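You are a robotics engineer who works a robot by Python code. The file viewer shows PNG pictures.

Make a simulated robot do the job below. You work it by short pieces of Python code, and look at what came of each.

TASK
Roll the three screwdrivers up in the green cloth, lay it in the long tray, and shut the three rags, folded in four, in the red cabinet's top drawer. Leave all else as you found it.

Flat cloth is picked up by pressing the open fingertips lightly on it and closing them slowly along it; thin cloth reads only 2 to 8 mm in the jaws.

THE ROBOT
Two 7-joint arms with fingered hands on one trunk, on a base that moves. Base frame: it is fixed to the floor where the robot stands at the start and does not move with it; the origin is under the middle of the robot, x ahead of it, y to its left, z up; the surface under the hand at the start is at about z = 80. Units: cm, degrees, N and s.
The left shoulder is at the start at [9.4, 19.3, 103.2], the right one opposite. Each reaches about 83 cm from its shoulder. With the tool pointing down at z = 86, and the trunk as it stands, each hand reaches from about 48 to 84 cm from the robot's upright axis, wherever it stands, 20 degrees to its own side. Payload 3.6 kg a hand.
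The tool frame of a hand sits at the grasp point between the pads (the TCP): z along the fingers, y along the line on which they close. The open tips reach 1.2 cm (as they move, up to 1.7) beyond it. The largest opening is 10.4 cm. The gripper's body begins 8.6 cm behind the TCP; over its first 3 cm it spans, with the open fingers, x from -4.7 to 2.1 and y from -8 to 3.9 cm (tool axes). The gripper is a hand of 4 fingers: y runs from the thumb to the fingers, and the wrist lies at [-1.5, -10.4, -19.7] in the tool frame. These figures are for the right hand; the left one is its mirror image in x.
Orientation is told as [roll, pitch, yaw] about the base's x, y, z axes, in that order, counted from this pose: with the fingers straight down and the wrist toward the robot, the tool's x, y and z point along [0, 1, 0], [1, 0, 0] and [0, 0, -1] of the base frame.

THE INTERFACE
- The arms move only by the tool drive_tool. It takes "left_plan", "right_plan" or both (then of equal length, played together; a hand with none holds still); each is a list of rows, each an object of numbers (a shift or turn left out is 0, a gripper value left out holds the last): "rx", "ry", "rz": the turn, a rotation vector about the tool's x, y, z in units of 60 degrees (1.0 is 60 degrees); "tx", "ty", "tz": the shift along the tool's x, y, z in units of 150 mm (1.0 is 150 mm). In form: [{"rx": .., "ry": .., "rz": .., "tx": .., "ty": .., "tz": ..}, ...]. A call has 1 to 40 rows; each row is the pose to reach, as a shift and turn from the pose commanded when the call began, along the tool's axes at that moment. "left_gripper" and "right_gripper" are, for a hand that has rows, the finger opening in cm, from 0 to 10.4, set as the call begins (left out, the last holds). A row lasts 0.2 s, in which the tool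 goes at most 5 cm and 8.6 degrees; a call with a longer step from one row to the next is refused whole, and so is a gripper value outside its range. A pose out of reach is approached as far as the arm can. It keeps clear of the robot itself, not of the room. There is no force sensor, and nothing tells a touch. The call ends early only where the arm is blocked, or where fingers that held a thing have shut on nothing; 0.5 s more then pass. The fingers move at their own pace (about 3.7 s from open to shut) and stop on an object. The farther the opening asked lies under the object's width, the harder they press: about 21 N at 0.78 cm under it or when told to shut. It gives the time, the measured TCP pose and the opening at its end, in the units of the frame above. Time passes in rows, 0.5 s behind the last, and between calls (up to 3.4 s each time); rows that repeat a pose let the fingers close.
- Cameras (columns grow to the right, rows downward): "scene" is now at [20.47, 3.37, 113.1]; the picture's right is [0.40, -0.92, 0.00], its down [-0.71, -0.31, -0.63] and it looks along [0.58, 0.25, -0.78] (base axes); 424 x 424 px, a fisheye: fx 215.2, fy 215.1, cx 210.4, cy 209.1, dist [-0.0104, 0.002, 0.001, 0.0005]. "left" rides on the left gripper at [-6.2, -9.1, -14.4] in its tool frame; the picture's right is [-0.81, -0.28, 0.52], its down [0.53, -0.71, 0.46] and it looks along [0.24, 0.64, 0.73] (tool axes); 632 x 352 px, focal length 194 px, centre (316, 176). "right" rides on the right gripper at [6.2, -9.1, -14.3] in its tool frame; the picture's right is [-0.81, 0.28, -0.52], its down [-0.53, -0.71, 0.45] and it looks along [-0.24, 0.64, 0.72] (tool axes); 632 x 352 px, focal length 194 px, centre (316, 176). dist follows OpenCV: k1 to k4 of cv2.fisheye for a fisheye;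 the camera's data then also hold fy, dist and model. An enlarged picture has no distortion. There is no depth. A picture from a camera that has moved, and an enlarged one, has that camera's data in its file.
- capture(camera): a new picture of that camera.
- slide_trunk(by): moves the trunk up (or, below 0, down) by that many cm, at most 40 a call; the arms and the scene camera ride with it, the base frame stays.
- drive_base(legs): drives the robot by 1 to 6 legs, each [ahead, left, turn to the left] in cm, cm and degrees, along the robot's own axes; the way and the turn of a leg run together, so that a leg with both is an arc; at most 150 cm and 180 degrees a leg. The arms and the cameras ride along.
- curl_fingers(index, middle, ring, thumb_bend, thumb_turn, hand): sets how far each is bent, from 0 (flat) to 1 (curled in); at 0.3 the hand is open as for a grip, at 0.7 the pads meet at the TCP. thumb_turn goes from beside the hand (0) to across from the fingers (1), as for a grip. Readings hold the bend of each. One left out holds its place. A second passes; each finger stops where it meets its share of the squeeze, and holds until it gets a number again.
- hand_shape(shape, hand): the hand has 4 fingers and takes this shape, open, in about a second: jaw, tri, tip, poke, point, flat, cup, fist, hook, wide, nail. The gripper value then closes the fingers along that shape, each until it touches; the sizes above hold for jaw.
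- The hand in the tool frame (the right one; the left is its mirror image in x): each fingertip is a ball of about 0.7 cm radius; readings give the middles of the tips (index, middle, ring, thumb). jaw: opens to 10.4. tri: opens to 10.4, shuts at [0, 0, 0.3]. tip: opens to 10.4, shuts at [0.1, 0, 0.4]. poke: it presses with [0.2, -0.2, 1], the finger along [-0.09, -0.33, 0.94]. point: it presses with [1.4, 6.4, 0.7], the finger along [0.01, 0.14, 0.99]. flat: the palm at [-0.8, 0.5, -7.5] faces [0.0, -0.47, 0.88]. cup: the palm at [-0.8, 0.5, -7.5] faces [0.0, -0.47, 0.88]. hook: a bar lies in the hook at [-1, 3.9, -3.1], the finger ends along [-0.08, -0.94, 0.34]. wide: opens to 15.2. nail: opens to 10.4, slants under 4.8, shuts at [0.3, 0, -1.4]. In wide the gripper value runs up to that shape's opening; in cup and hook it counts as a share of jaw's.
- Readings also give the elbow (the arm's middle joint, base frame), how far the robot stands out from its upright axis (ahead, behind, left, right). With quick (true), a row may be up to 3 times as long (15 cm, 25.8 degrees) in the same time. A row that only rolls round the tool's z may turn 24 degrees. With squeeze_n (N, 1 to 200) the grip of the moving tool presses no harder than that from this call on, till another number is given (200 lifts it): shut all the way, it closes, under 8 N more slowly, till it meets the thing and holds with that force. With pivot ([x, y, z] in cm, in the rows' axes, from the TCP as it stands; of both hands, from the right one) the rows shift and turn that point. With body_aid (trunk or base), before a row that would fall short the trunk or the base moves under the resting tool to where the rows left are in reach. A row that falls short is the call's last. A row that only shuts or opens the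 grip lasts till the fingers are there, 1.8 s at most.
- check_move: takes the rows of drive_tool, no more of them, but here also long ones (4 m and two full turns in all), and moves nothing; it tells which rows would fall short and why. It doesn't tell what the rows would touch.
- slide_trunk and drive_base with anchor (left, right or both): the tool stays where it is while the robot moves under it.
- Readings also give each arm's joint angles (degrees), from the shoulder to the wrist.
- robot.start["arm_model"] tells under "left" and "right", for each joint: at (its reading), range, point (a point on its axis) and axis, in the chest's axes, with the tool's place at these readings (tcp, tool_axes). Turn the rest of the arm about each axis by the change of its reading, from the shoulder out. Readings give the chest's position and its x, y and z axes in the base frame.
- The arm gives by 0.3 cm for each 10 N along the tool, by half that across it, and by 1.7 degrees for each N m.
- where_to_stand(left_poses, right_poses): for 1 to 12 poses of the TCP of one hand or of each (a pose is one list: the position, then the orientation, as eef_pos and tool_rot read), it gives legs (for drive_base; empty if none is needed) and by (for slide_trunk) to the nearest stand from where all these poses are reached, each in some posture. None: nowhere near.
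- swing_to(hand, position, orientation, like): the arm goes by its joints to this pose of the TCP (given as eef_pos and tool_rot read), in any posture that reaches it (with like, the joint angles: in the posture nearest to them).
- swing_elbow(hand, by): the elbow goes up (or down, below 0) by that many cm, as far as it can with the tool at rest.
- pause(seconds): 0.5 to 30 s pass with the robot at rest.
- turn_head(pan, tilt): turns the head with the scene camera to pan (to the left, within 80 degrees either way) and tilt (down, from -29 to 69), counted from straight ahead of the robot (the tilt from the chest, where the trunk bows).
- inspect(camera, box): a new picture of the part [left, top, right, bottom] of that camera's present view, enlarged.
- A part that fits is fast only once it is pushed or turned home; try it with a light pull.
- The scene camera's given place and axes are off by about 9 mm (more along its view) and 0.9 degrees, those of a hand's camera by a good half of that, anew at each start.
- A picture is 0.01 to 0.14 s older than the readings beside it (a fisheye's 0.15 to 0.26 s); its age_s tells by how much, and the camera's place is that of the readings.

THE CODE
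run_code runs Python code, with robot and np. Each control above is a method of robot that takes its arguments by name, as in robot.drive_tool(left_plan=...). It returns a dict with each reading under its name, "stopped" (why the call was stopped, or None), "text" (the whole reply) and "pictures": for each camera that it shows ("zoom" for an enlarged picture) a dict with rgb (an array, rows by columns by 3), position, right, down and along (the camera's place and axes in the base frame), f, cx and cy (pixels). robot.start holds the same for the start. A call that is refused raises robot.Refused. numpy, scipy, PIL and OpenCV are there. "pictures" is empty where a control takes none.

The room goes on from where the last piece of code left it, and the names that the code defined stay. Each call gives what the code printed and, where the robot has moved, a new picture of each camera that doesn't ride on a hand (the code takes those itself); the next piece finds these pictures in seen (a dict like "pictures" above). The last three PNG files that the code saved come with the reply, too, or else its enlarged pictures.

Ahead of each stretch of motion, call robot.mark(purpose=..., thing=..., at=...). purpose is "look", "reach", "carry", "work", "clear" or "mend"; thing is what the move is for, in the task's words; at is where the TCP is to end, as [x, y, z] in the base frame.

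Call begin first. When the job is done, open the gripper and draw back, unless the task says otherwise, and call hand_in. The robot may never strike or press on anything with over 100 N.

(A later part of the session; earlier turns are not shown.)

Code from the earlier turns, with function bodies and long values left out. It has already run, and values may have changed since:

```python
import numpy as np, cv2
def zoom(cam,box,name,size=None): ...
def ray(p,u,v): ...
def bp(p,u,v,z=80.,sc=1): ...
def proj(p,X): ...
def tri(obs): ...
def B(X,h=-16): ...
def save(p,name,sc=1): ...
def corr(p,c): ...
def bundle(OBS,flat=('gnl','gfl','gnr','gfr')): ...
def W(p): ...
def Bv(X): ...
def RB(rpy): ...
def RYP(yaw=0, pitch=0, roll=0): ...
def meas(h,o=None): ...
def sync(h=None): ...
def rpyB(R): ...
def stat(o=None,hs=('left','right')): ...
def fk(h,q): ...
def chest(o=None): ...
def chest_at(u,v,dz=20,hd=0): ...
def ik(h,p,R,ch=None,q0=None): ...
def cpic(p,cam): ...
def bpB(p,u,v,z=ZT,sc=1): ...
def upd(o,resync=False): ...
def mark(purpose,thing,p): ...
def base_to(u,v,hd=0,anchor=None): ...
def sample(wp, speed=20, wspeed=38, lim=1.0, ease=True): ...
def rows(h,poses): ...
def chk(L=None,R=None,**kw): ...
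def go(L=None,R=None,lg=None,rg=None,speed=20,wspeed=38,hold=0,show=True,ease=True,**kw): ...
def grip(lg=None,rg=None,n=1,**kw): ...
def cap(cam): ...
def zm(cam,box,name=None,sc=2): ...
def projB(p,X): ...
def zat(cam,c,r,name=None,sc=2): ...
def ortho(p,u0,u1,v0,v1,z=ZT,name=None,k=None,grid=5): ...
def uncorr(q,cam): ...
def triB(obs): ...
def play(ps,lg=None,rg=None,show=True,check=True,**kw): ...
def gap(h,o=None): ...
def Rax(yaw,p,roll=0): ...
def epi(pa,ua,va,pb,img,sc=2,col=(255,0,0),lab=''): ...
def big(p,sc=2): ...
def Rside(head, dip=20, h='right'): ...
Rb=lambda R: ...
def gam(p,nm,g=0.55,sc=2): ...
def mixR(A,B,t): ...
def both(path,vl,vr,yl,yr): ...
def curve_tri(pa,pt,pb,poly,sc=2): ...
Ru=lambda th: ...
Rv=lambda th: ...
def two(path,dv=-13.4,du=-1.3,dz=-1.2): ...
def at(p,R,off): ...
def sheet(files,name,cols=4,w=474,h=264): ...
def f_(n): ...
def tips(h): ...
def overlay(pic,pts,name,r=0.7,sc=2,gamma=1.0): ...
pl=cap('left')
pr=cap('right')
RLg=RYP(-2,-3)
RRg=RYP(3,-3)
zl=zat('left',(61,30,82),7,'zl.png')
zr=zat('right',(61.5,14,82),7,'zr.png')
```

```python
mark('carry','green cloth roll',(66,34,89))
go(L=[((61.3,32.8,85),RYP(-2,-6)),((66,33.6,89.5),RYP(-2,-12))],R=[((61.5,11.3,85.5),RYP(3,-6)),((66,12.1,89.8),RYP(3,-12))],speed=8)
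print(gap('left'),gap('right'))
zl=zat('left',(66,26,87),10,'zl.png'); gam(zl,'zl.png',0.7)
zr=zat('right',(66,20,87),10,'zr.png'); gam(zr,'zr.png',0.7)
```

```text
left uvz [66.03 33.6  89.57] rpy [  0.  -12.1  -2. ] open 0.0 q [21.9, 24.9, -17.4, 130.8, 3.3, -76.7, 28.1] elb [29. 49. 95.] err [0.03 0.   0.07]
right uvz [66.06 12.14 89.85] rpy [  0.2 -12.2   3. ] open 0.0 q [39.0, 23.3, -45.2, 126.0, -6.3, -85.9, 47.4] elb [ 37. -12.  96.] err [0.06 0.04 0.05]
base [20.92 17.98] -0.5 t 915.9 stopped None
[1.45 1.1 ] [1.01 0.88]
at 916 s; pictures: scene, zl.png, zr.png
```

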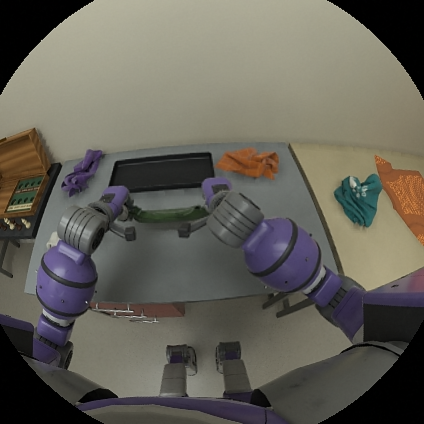

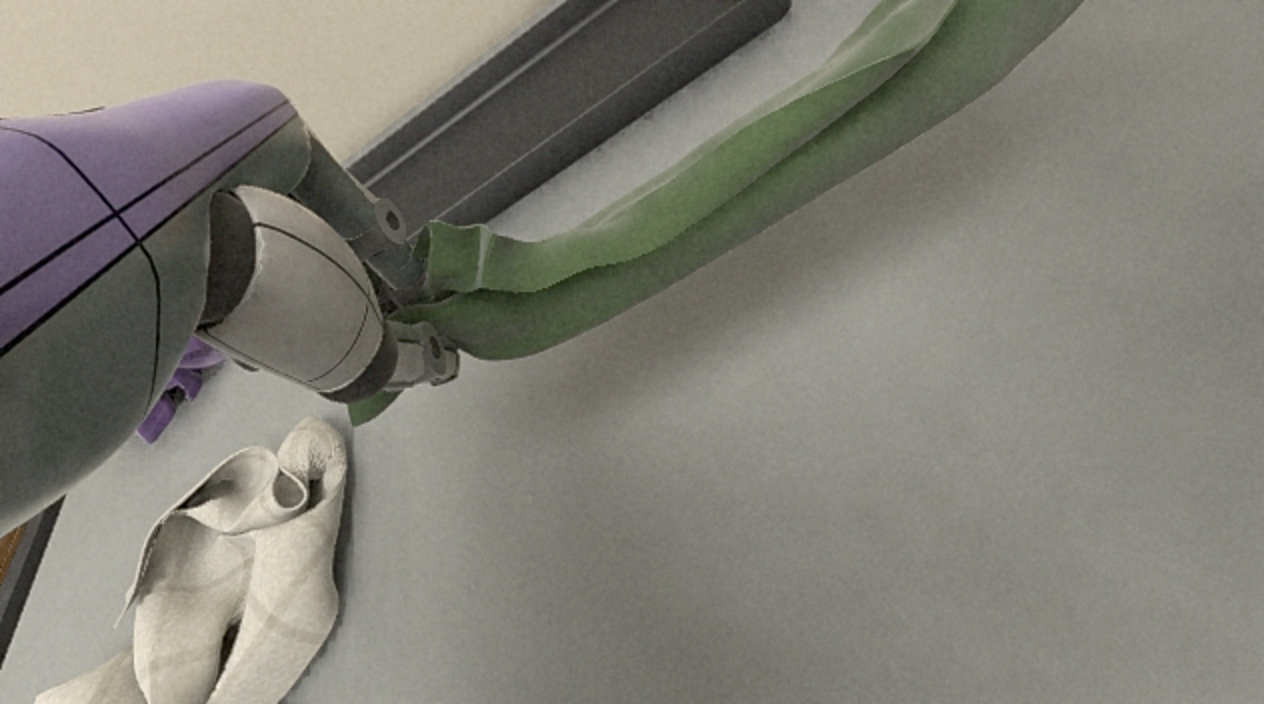

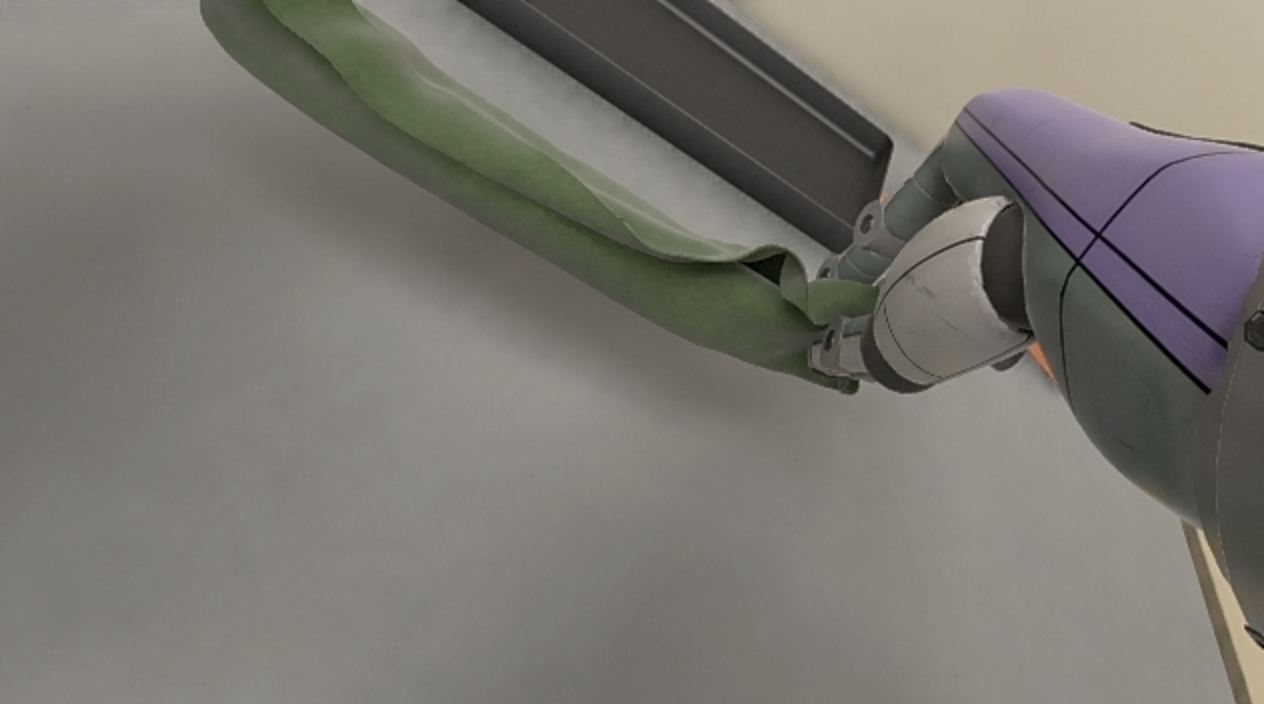

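```python
mark('carry','green cloth roll',(88.3,38.6,82.2))
go(L=[((78,37,90),RYP(-2,-18)),((87,38.5,89.3),RYP(-2,-20)),((88.3,38.6,86),RYP(-2,-20),8),((88.3,38.6,82.3),RYP(-2,-20),5)],
   R=[((78,15.5,90.2),RYP(3,-18)),((87,17,89.5),RYP(3,-20)),((88.3,17.1,86.3),RYP(3,-20),8),((88.3,17.1,82.7),RYP(3,-20),5)],speed=13)
print(gap('left'),gap('right'))
zl=zat('left',(88,31,82),10,'zl.png'); gam(zl,'zl.png',0.7)
zr=zat('right',(88,24,82),10,'zr.png'); gam(zr,'zr.png',0.7)
```

```text
left uvz [88.29 38.55 82.32] rpy [  0.  -19.9  -2. ] open 0.0 q [50.7, 17.5, -19.2, 70.1, 11.2, -37.7, 15.3] elb [43. 45. 98.] err [-0.01 -0.05  0.02]
right uvz [88.33 17.13 82.81] rpy [ -0.1 -20.    3. ] open 0.0 q [61.8, 2.3, -44.9, 60.2, -12.0, -45.2, 50.4] elb [ 48.  -1. 101.] err [0.03 0.03 0.11]
base [20.92 17.98] -0.5 t 919.6 stopped None
[1.45 1.1 ] [1.01 0.66]
at 920 s; pictures: scene, zl.png, zr.png
```

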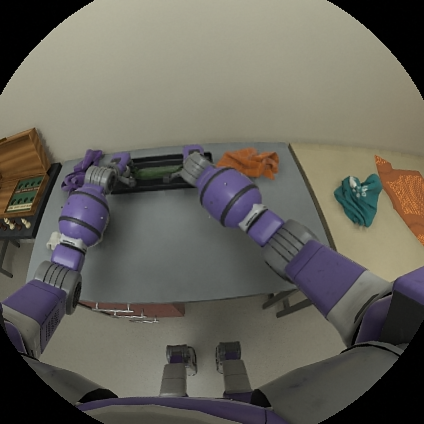

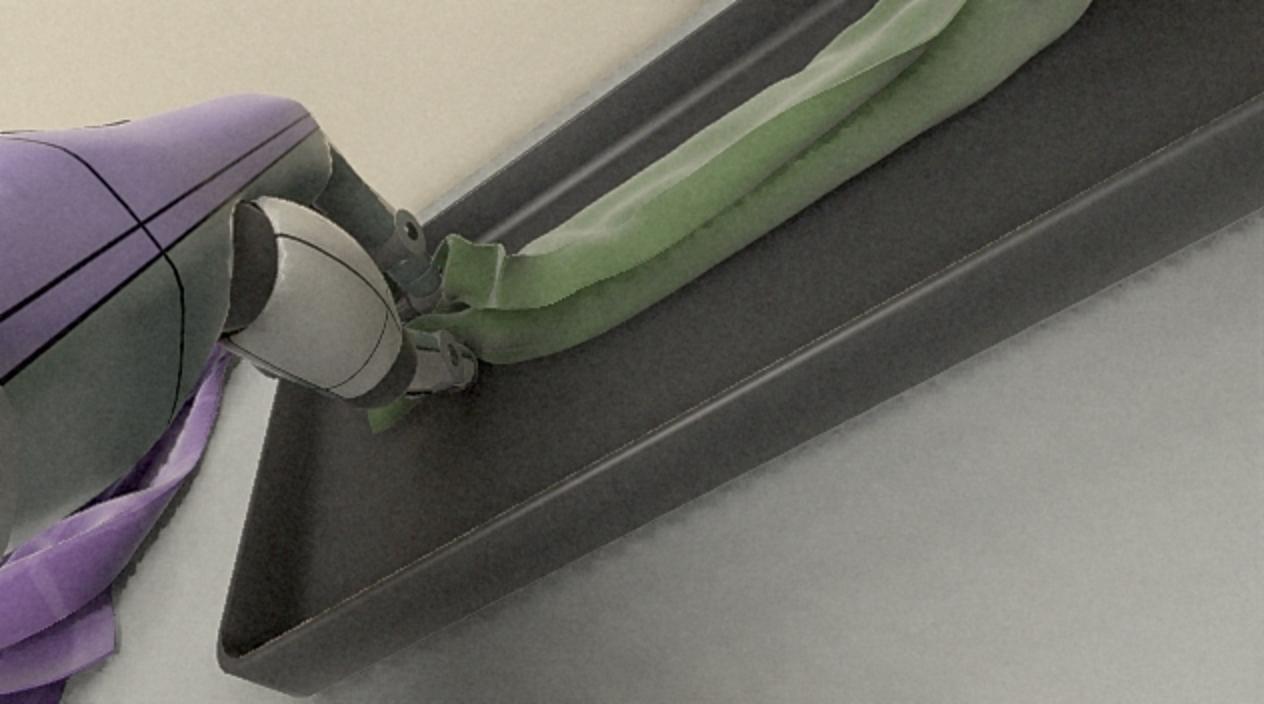

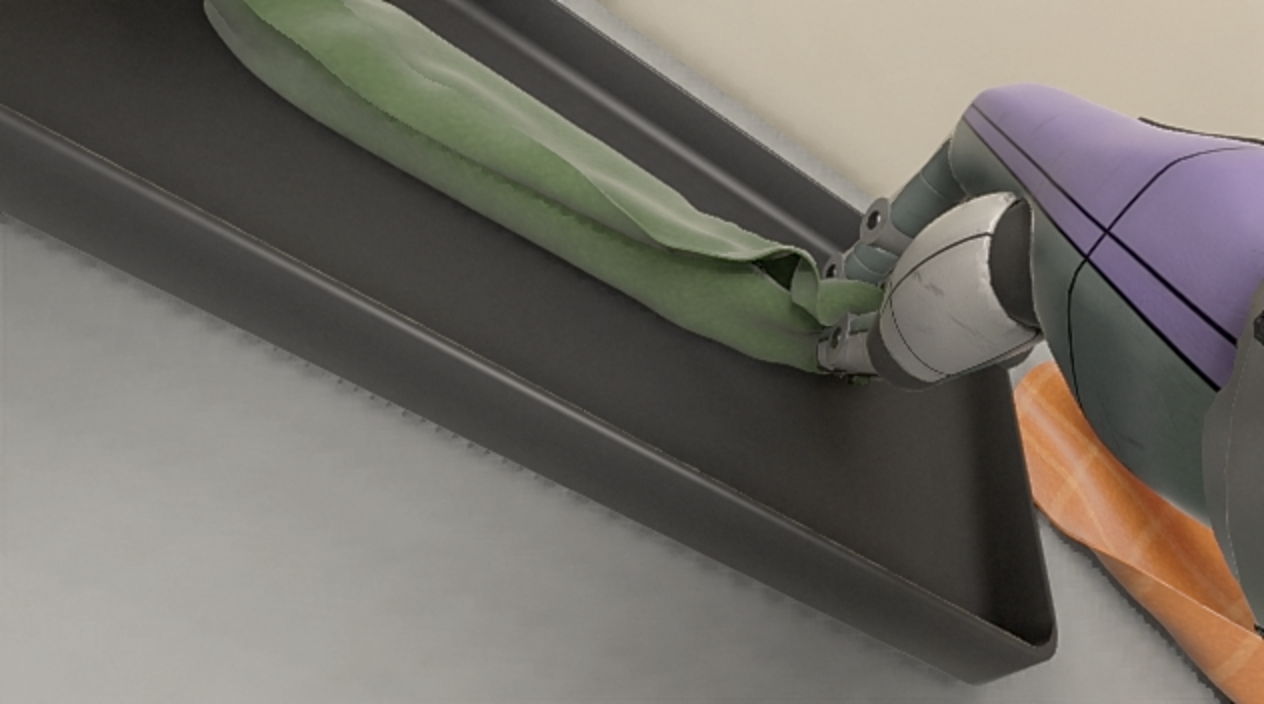

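```python
mark('clear','green cloth roll',(86,39,90))
grip(lg=3.4,rg=3.4,n=3)
go(L=[((87.6,39.3,86),RYP(-2,-20),8),((85,41,92),RYP(-2,-20)),((68,46,97),RYP(10,-20))],
   R=[((87.6,16.4,86.4),RYP(3,-20),8),((85,14,92),RYP(3,-20)),((68,2,98),RYP(15,-22))],speed=22)
z=zat('scene',(88,28,82),22,'z.png'); gam(z,'z.png',0.7)
zs=zat('scene',(64,56,82),15,'zs.png')
pl=cap('left'); save(pl,'l.png',2)
```

```text
left uvz [88.33 38.56 82.47] rpy [  0.  -19.9  -2. ] open 3.54 q [50.8, 17.5, -19.2, 70.2, 11.3, -37.9, 15.3] elb [43. 45. 98.] err [ 0.03 -0.04  0.17]
right uvz [88.3  17.06 82.74] rpy [ -0.2 -20.    3. ] open 3.45 q [61.7, 2.4, -44.9, 60.3, -12.1, -45.1, 50.4] elb [ 48.  -1. 101.] err [-0.   -0.04  0.04]
base [20.92 17.98] -0.5 t 921.1 stopped None
left uvz [68.   45.95 97.01] rpy [  0.  -20.4   9.8] open 3.28 q [19.6, 35.1, 1.2, 134.8, 11.2, -75.5, 32.1] elb [28. 55. 98.] err [-0.   -0.05  0.01]
right uvz [67.95  2.   98.05] rpy [  0.2 -22.3  14.8] open 3.45 q [36.8, 50.6, -28.3, 136.2, 18.7, -64.1, 41.9] elb [ 34. -25. 104.] err [-0.05 -0.    0.05]
base [20.92 17.98] -0.5 t 923.8 stopped None
at 924 s; pictures: scene, z.png, zs.png, l.png
```

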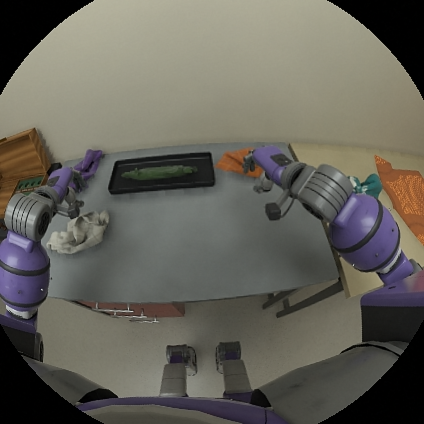

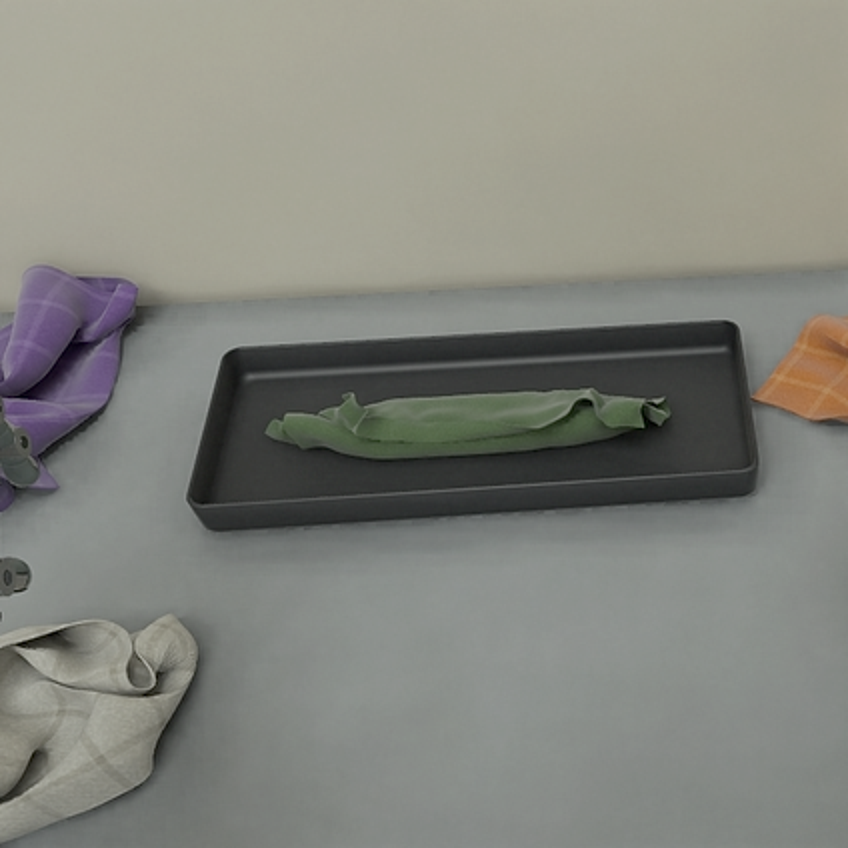

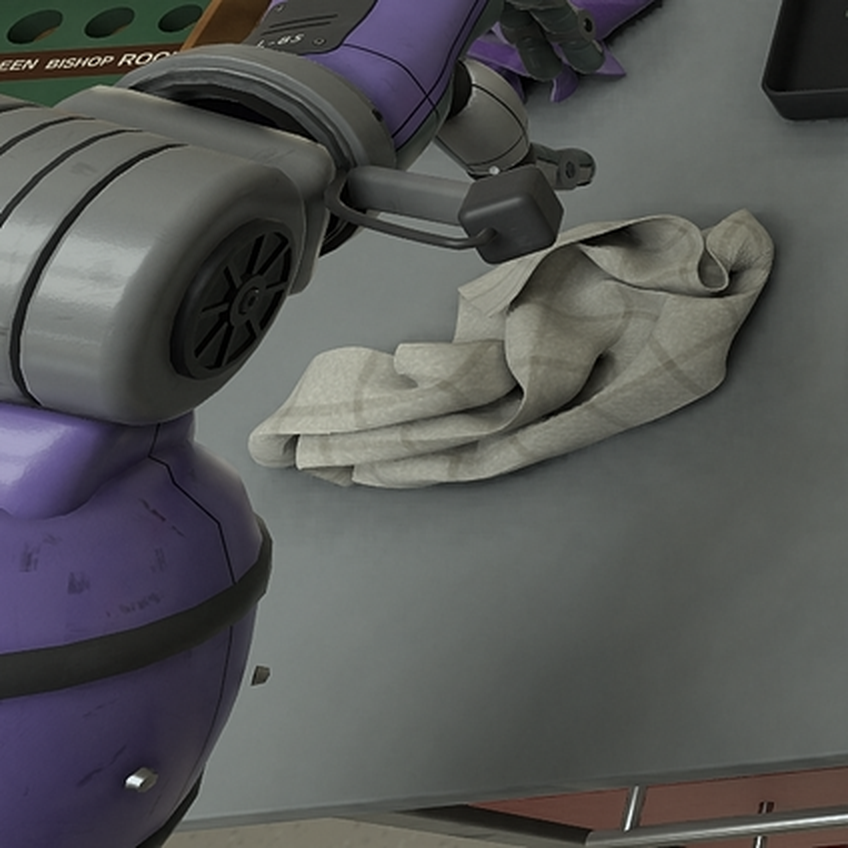

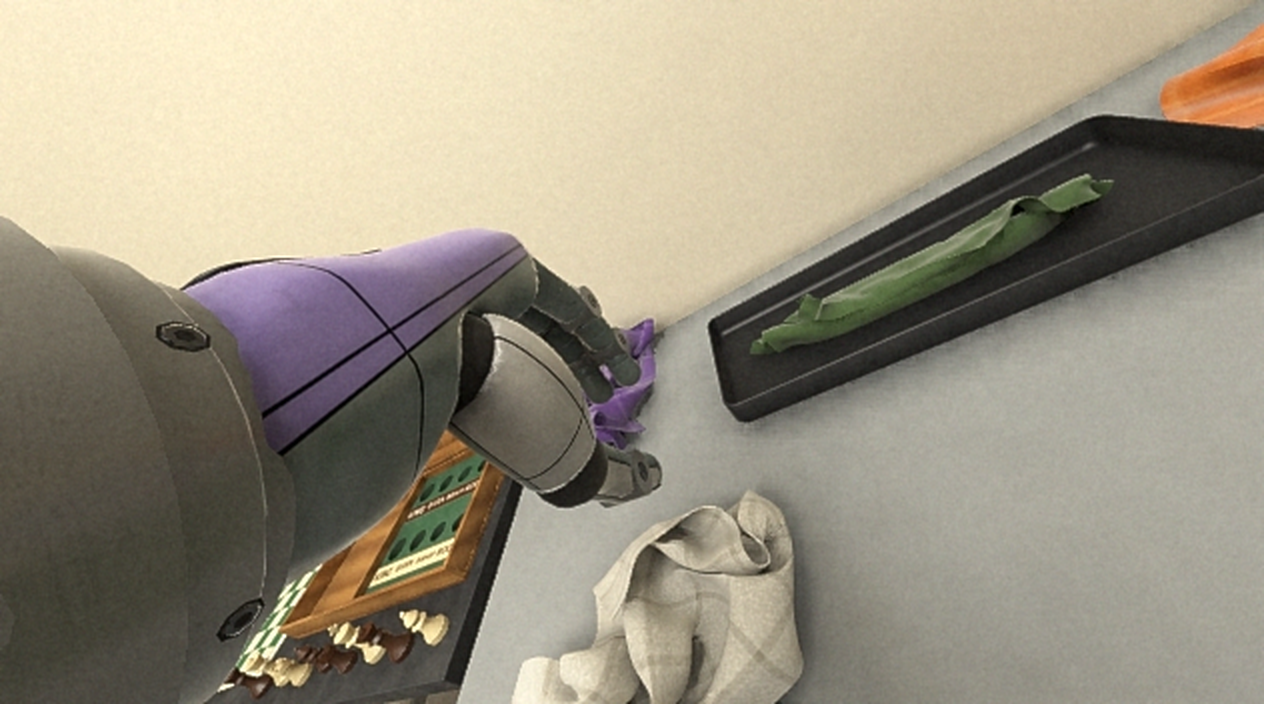

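```python
c=bpB(zs,490,305,83,2); print(c)
z1=zat('scene',c,6,'z1.png')
z2=zat('left',c,7,'z2.png')
z3=zat('right',c,9,'z3.png')
```

```text
[67.07 57.14 83.  ]
at 924 s; pictures: z1.png, z2.png, z3.png
```

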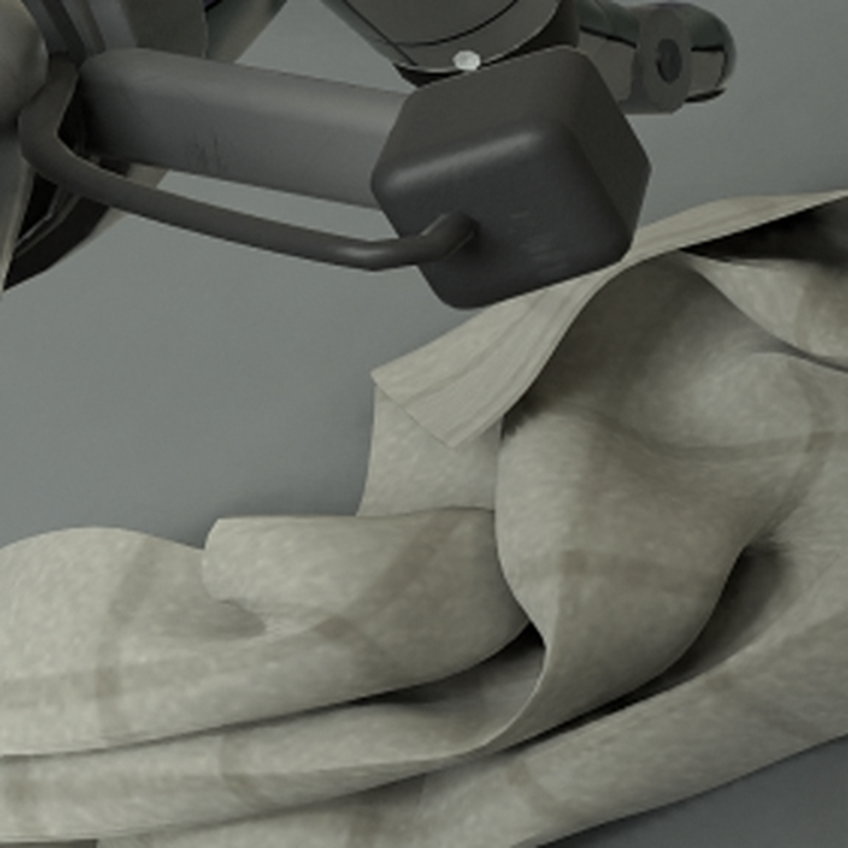

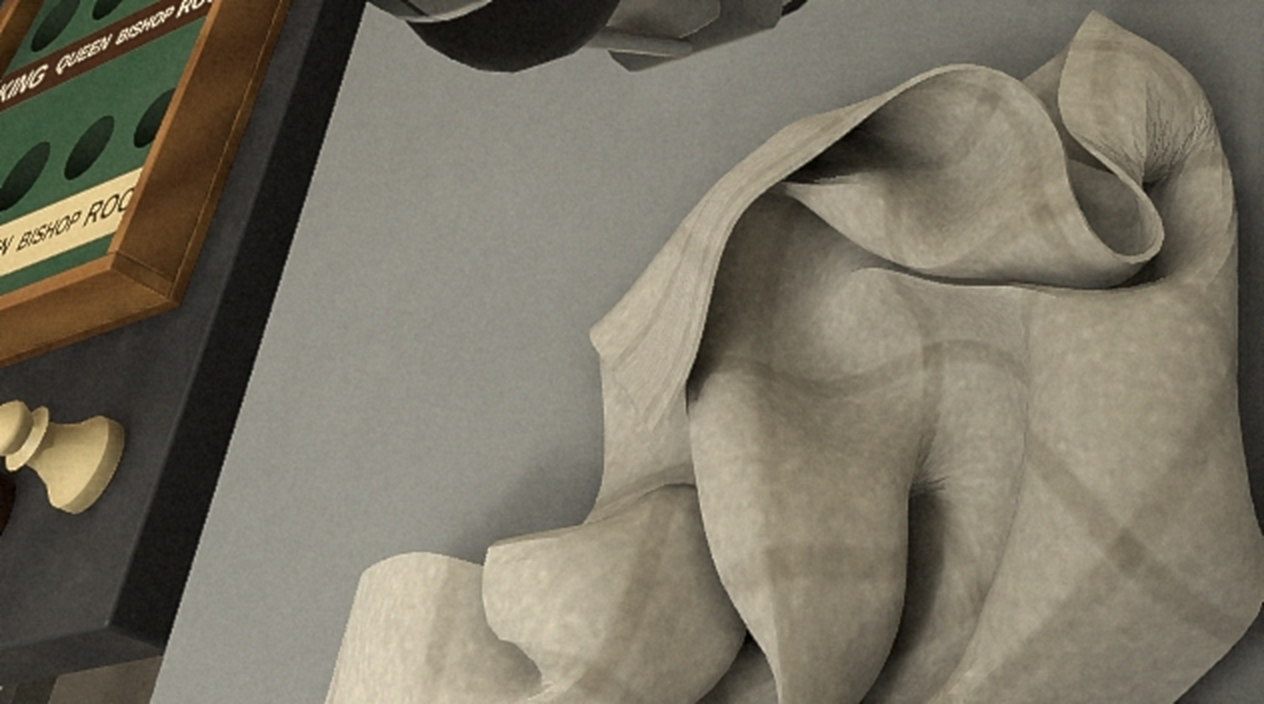

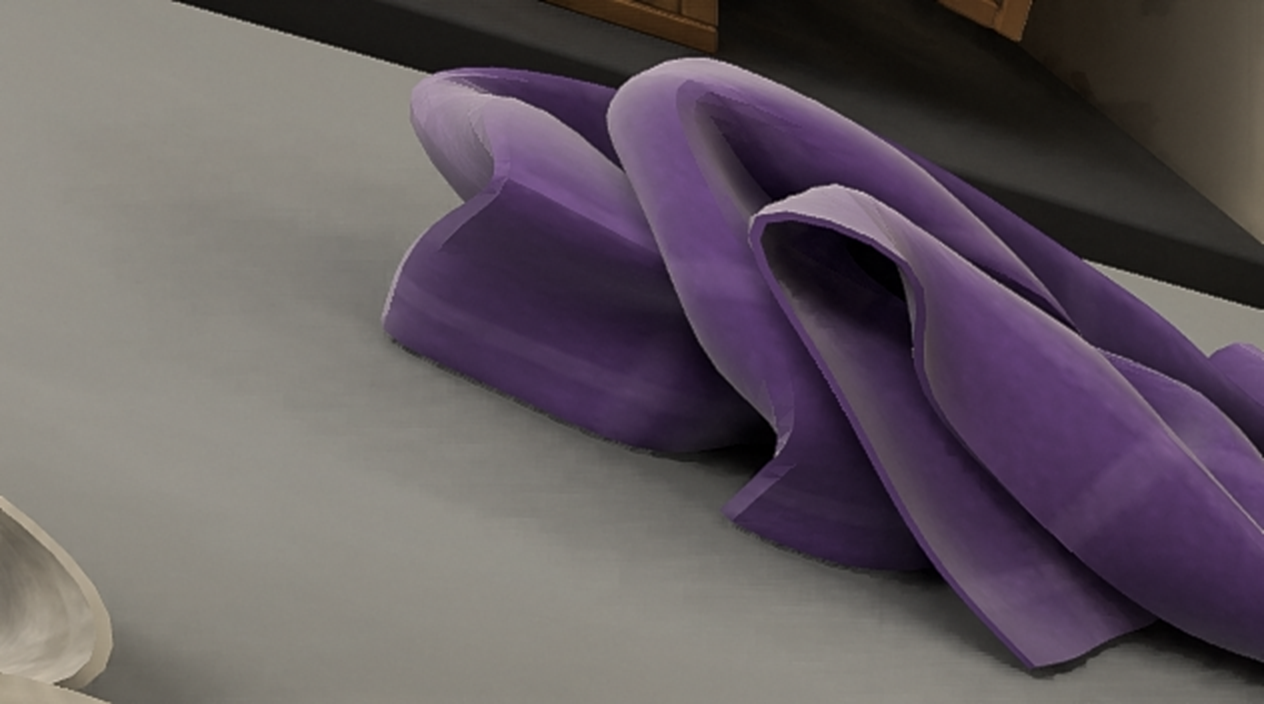

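```python
pr=cap('right'); save(pr,'r.png',2)
print(Bv(z1['position']),Bv(z2['position']),Bv(pr['position']))
print(triB([(z1,452,445,2),(z2,652,428,2)]), triB([(z1,372,374,2),(z2,590,330,2)]))
```

```text
[ 34.77  15.59 134.96] [ 55.68  37.46 106.84] [ 52.59   4.27 108.25]
(array([65.44, 55.65, 84.45]), [0.13, 0.13]) (array([69.86, 61.3 , 80.26]), [0.08, 0.08])
at 924 s; pictures: r.png
```

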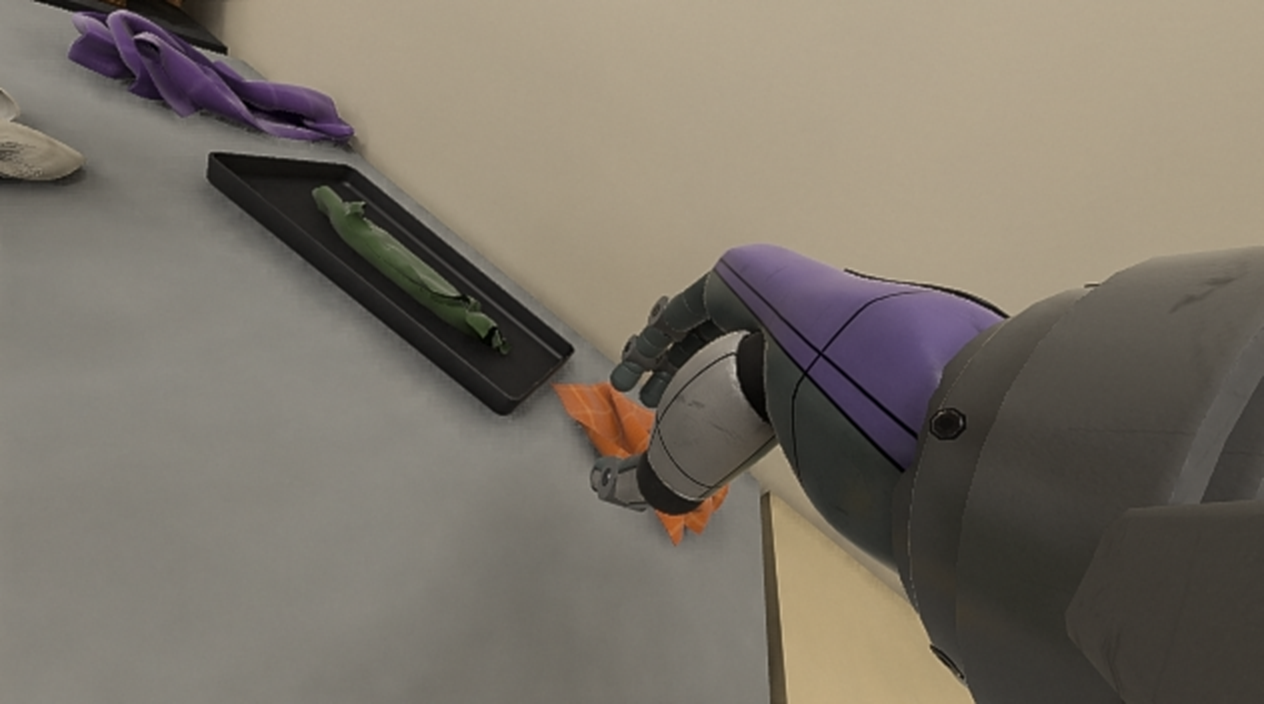

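```python
mark('reach','white rag',(65,56.5,91))
z2a=z2; z1a=z1
go(L=[((65,57,91.5),RYP(35,-8))],speed=18)
z2=zat('left',(67,56,83),8,'z2.png')
z1=zat('scene',(67,56,83),9,'z1.png')
print(Bv(z2['position']))
```

```text
left uvz [65.02 56.98 91.46] rpy [-0.5 -8.  35.2] open 3.28 q [17.8, 33.1, 11.0, 124.0, 8.3, -85.8, 39.7] elb [27. 54. 97.] err [ 0.02 -0.02 -0.04]
base [20.92 17.98] -0.5 t 925.1 stopped None
[ 59.43  45.5  104.04]
at 925 s; pictures: scene, z2.png, z1.png
```

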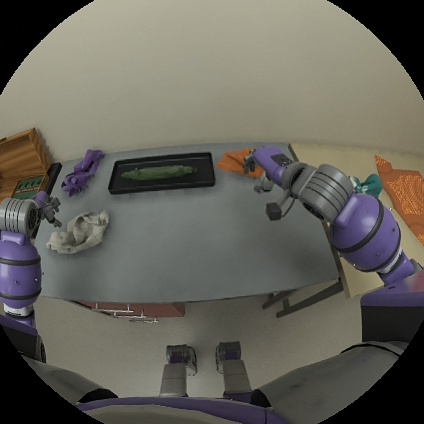

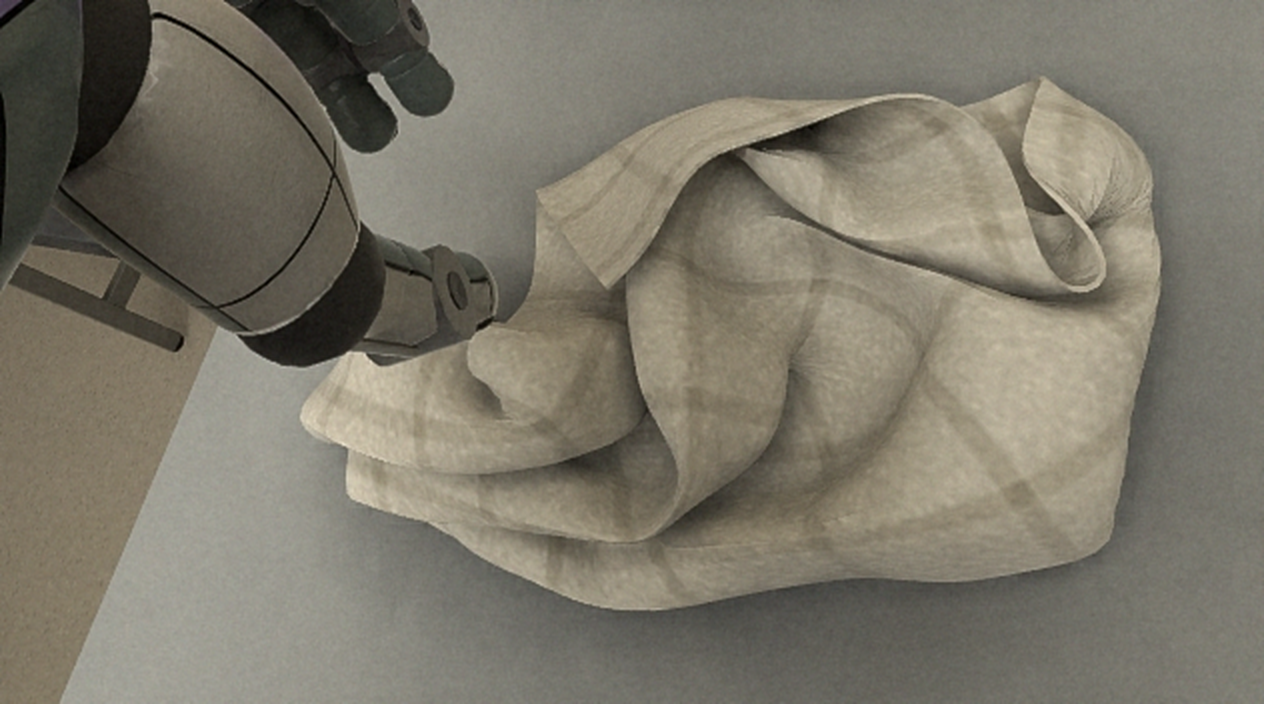

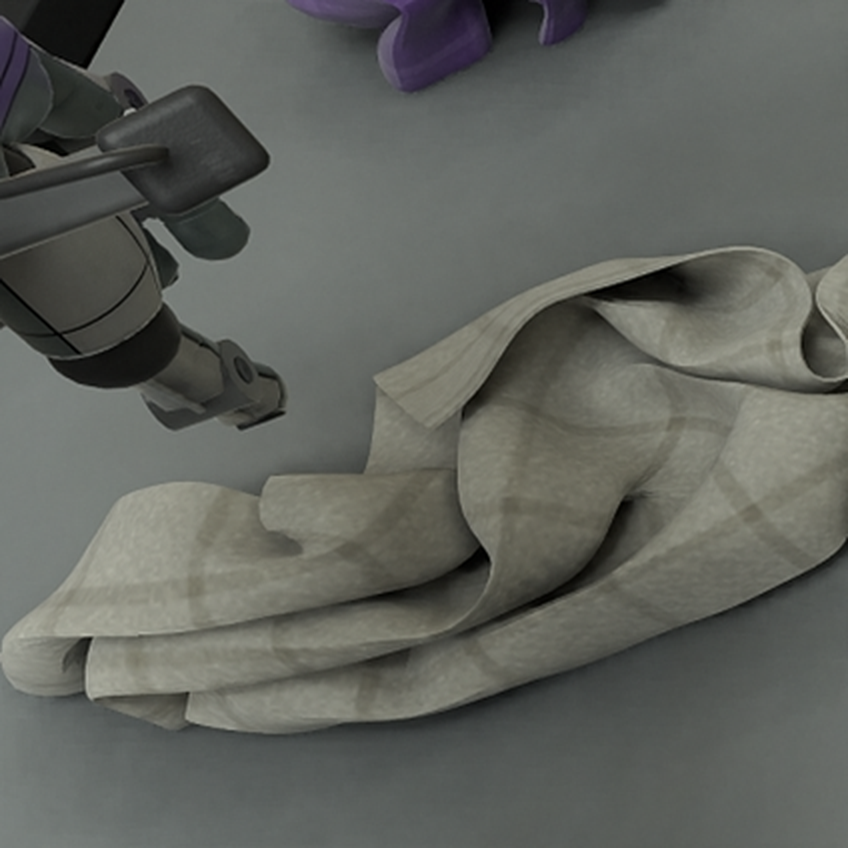

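```python
print('tip',triB([(z2a,652,428,2),(z2,608,288,2)]),triB([(z2a,652,428,2),(z2,608,288,2),(z1,432,429,2)]))
print('base',triB([(z2a,590,330,2),(z2,537,191,2)]),triB([(z2a,590,330,2),(z2,537,191,2),(z1,374,377,2)]))
polyA=[(652,428),(680,385),(700,330),(715,255),(740,205),(790,170),(850,125),(900,85),(960,65)]
for pt in [(640,255),(665,210),(700,165),(760,143),(830,118),(900,97)]: print(pt,curve_tri(z2,pt,z2a,polyA))
polyB=[(690,400),(695,480),(720,580),(770,650),(780,700)]
for pt in [(628,300),(640,390),(675,465)]: print('B',pt,curve_tri(z2,pt,z2a,polyB))
```

```text
tip (array([65.23, 55.11, 84.9 ]), [0.02, 0.02]) (array([65.21, 55.23, 84.83]), [0.06, 0.11, 0.17])
base (array([69.49, 60.53, 80.99]), [0.07, 0.07]) (array([69.45, 60.59, 81.04]), [0.08, 0.13, 0.17])
(640, 255) (array([66.29, 54.5 , 84.71]), 0.0)
(665, 210) (array([67.53, 53.98, 84.87]), 0.01)
(700, 165) (array([68.68, 53.08, 85.29]), 0.0)
(760, 143) (array([69.41, 51.67, 85.18]), 0.0)
(830, 118) (array([70.37, 50.18, 84.76]), 0.0)
(900, 97) (array([72.15, 48.97, 82.77]), 0.0)
B (628, 300) (array([65.41, 55.16, 83.52]), 0.0)
B (640, 390) (array([63.19, 54.32, 83.62]), 0.01)
B (675, 465) (array([61.77, 53.38, 83.05]), 0.0)
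at 925 s; pictures: none, as the robot has not moved
```

```python
print(np.round(RYP(0),2))
def U(a): a=np.array(a,float); return a/np.linalg.norm(a)
def Rzy(z,y):
    z=U(z); y=np.array(y,float); y=U(y-z*(y@z)); return np.column_stack([np.cross(y,z),y,z])
T=np.array([65.2,55.15,84.85]); dg=U([0.98,0.13,-0.27]); n=U([0.18,0.475,0.855])
Rw=Rzy([0.68,0.16,-0.72],[0.6,0.36,0.72]); print(np.round(Rw,2))
Pc=T+1.7*dg+np.array([0,0.25,0])   # pad contact
Pw=Pc-0.3*Rw[:,2]-0.35*Rw[:,1]+0.1*Rw[:,0]*0
print(Pw)
print(chk(L=[(Pw-5*Rw[:,2],Rw),(Pw,Rw)]))
print('tip in tool',np.round(Rw.T@(T-Pw),2))
```

```text
[[ 0.  1.  0.]
 [ 1.  0.  0.]
 [ 0.  0. -1.]]
[[-0.37  0.63  0.68]
 [ 0.92  0.37  0.16]
 [-0.15  0.68 -0.72]]
[66.4  55.44 84.38]
8 rows: every row is in reach
left fingertips at the last pose, as now bent (base frame): [[81.2, 34.5, 85.9], [81.0, 36.2, 85.7], [74.5, 37.5, 87.5], [77.6, 34.5, 82.4]]
every row is in reach
left fingertips at the last pose, as now bent (base frame): [[81.2, 34.5, 85.9], [81.0, 36.2, 85.7], [74.5, 37.5, 87.5], [77.6, 34.5, 82.4]]
tip in tool [ 0.11 -0.55 -1.2 ]
at 925 s; pictures: scene
```

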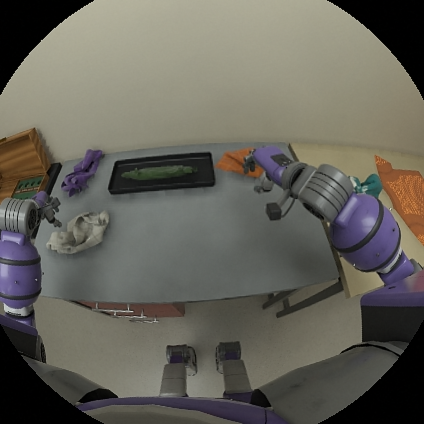

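```python
Pw=Pw+0.15*Rw[:,1]+np.array([0,0.15,0])
mark('reach','white rag',Pw)
go(L=[(Pw-5.5*Rw[:,2],Rw),(Pw-2.2*Rw[:,2],Rw,8)],lg=2.4,speed=14)
z2=zat('left',T,4.5,'z2.png'); overlay(z2,[T],'z2.png',r=0.15)
z1=zat('scene',T,6,'z1.png')
print(tips('left'))
```

```text
left uvz [65.06 55.24 86.04] rpy [-11.8 -43.   30.3] open 2.38 q [-2.5, 10.5, 17.2, 113.9, -23.2, -15.5, 48.8] elb [16. 43. 94.] err [ 0.06 -0.05 -0.02]
base [20.92 17.98] -0.5 t 927.3 stopped None
[[66.86 55.16 87.27]
 [66.24 56.71 86.91]
 [59.95 56.37 89.14]
 [64.04 54.53 84.5 ]]
at 927 s; pictures: scene, z2.png, z1.png
```

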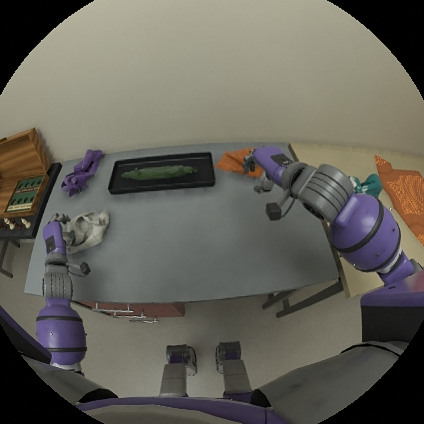

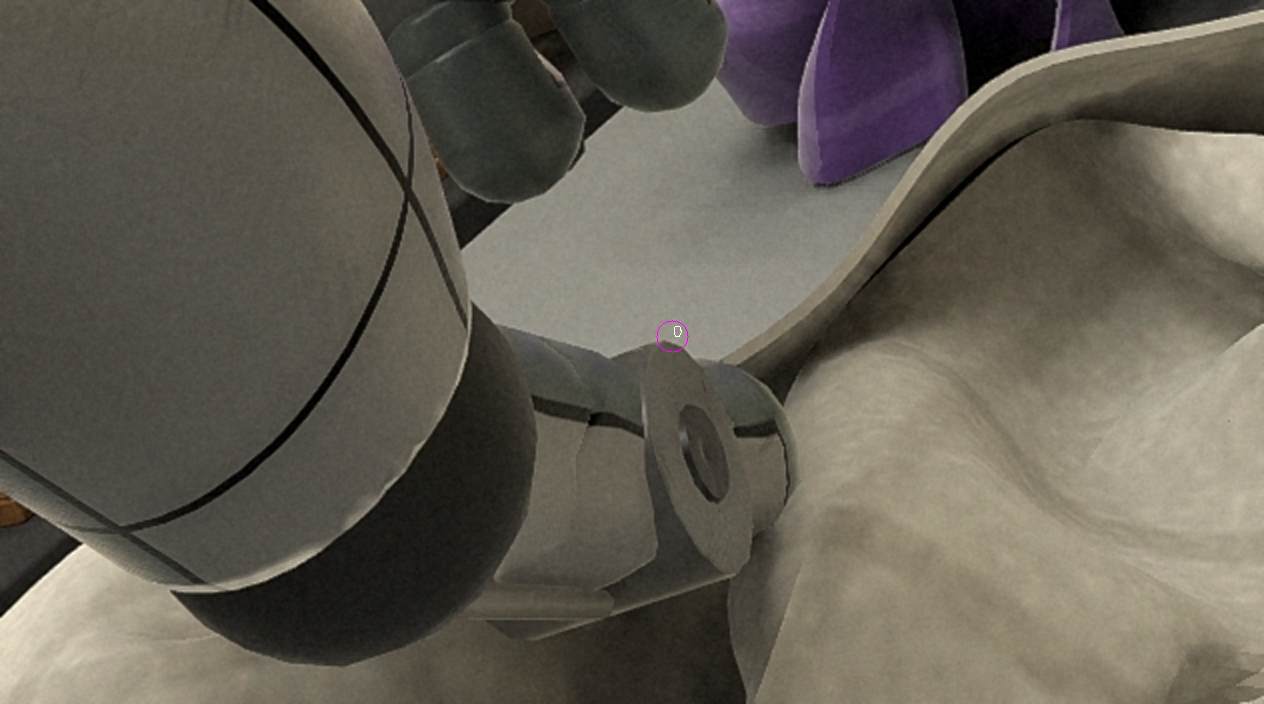

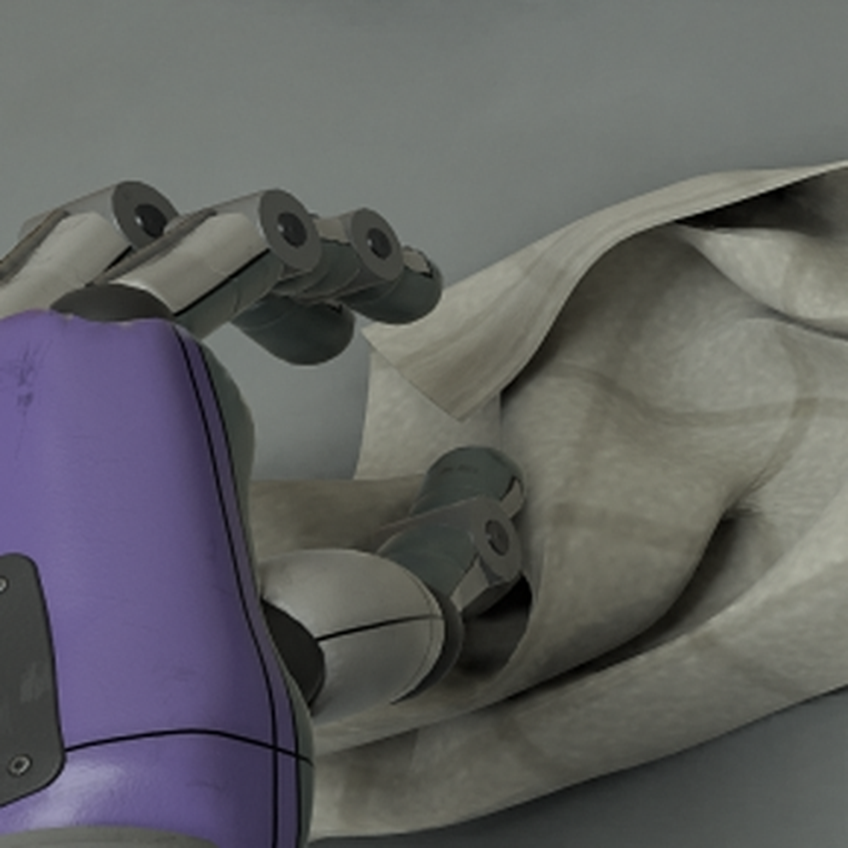

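```python
poly=[(640,410),(725,361),(790,318),(850,265),(900,200),(950,130),(1020,72),(1130,42),(1260,20)]
for pt in [(460,418),(490,397),(520,375),(555,320),(590,265),(660,225),(750,195)]: print(pt,curve_tri(z1,pt,z2,poly))
polyB=[(800,370),(780,470),(735,570),(730,620),(750,700)]
for pt in [(500,410),(502,440),(527,520),(540,600)]: print('B',pt,curve_tri(z1,pt,z2,polyB))
```

```text
(460, 418) (array([65.44, 55.65, 84.23]), 0.0)
(490, 397) (array([65.86, 55.19, 84.25]), 0.0)
(520, 375) (array([66.3 , 54.75, 84.3 ]), 0.01)
(555, 320) (array([67.5 , 54.4 , 84.37]), 0.0)
(590, 265) (array([68.5 , 53.79, 84.79]), 0.0)
(660, 225) (array([69.19, 52.5 , 85.05]), 0.01)
(750, 195) (array([70.07, 51.16, 84.66]), 0.0)
B (500, 410) (array([66.89, 56.63, 82.03]), 0.0)
B (502, 440) (array([66.04, 56.19, 82.24]), 0.0)
B (527, 520) (array([63.37, 54.05, 83.64]), 0.0)
B (540, 600) (array([61.08, 52.37, 84.7 ]), 0.1)
at 927 s; pictures: none, as the robot has not moved
```

```python
T=np.array([65.45,55.65,84.22]); Pw=np.array([66.7,56.2,83.85])
print('tip in tool',np.round(Rw.T@(T-Pw),2))
go(L=[(Pw-1.9*Rw[:,2]-0.15*Rw[:,1],Rw),(Pw,Rw)],speed=5)
z2=zat('left',T,4.5,'z2.png')
z1=zat('scene',T,6,'z1.png')
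print(tips('left'))
```

```text
tip in tool [-0.09 -0.74 -1.2 ]
left uvz [66.77 56.2  83.87] rpy [-11.8 -43.   30.3] open 2.38 q [1.6, 10.1, 17.6, 106.7, -23.9, -11.7, 48.5] elb [18. 43. 94.] err [0.07 0.   0.02]
base [20.92 17.98] -0.5 t 928.6 stopped None
[[68.56 56.12 85.1 ]
 [67.94 57.66 84.74]
 [61.65 57.33 86.97]
 [65.74 55.49 82.33]]
at 929 s; pictures: scene, z2.png, z1.png
```

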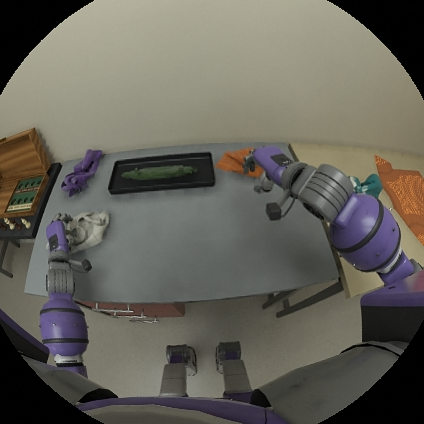

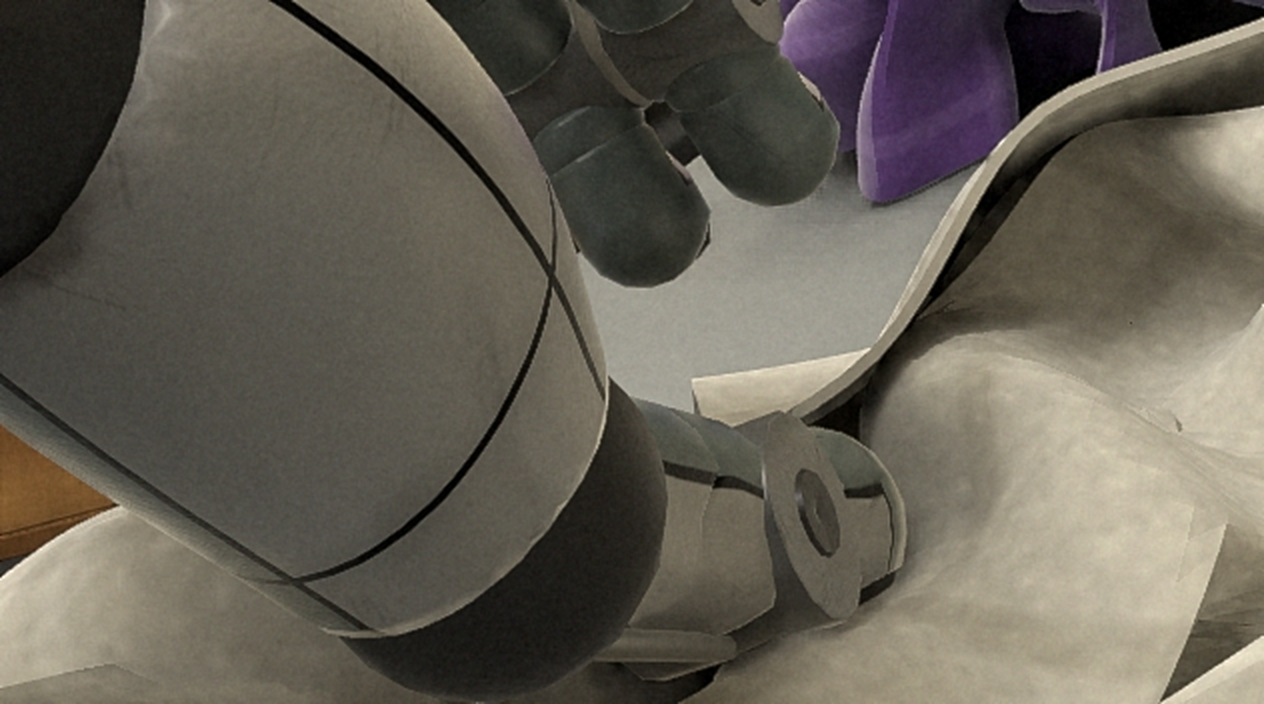

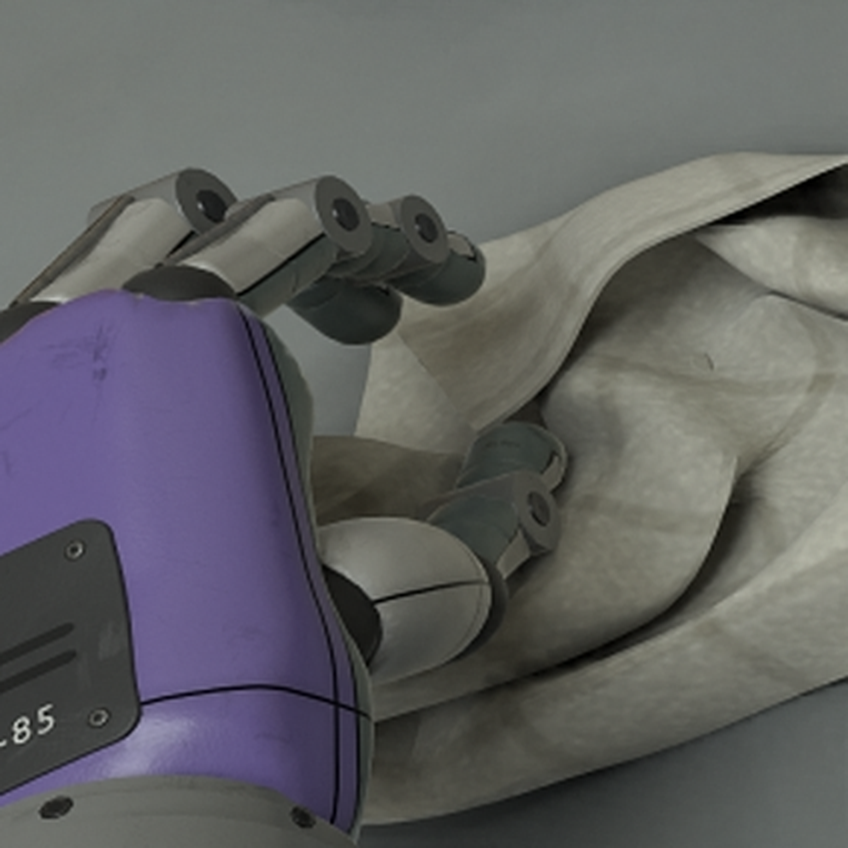

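```python
poly=[(700,470),(790,414),(860,368),(900,305),(980,175),(1050,105),(1260,28)]
for pt in [(472,428),(510,405),(545,378),(580,320),(610,270)]:
    q,_=curve_tri(z1,pt,z2,poly); print(pt,q,np.round(Rw.T@(q-Pw),2))
q=bpB(z2,692,380,80.9,2); print(q)
print(np.round([Rw.T@(t-Pw) for t in tips('left')],2))
```

```text
(472, 428) [65.9  56.45 82.72] [ 0.69 -1.18  0.31]
(510, 405) [66.33 55.8  82.81] [-0.07 -1.09  0.43]
(545, 378) [66.88 55.25 82.87] [-0.79 -0.9   0.67]
(580, 320) [67.9  54.57 83.41] [-1.88 -0.14  0.87]
(610, 270) [68.73 53.95 83.92] [-2.83  0.51  0.97]
[72.69 62.5  80.9 ]
[[-0.95  2.    0.35]
 [ 0.75  1.93  0.44]
 [ 2.45 -0.66 -5.48]
 [-0.07 -1.9   0.33]]
at 929 s; pictures: none, as the robot has not moved
```

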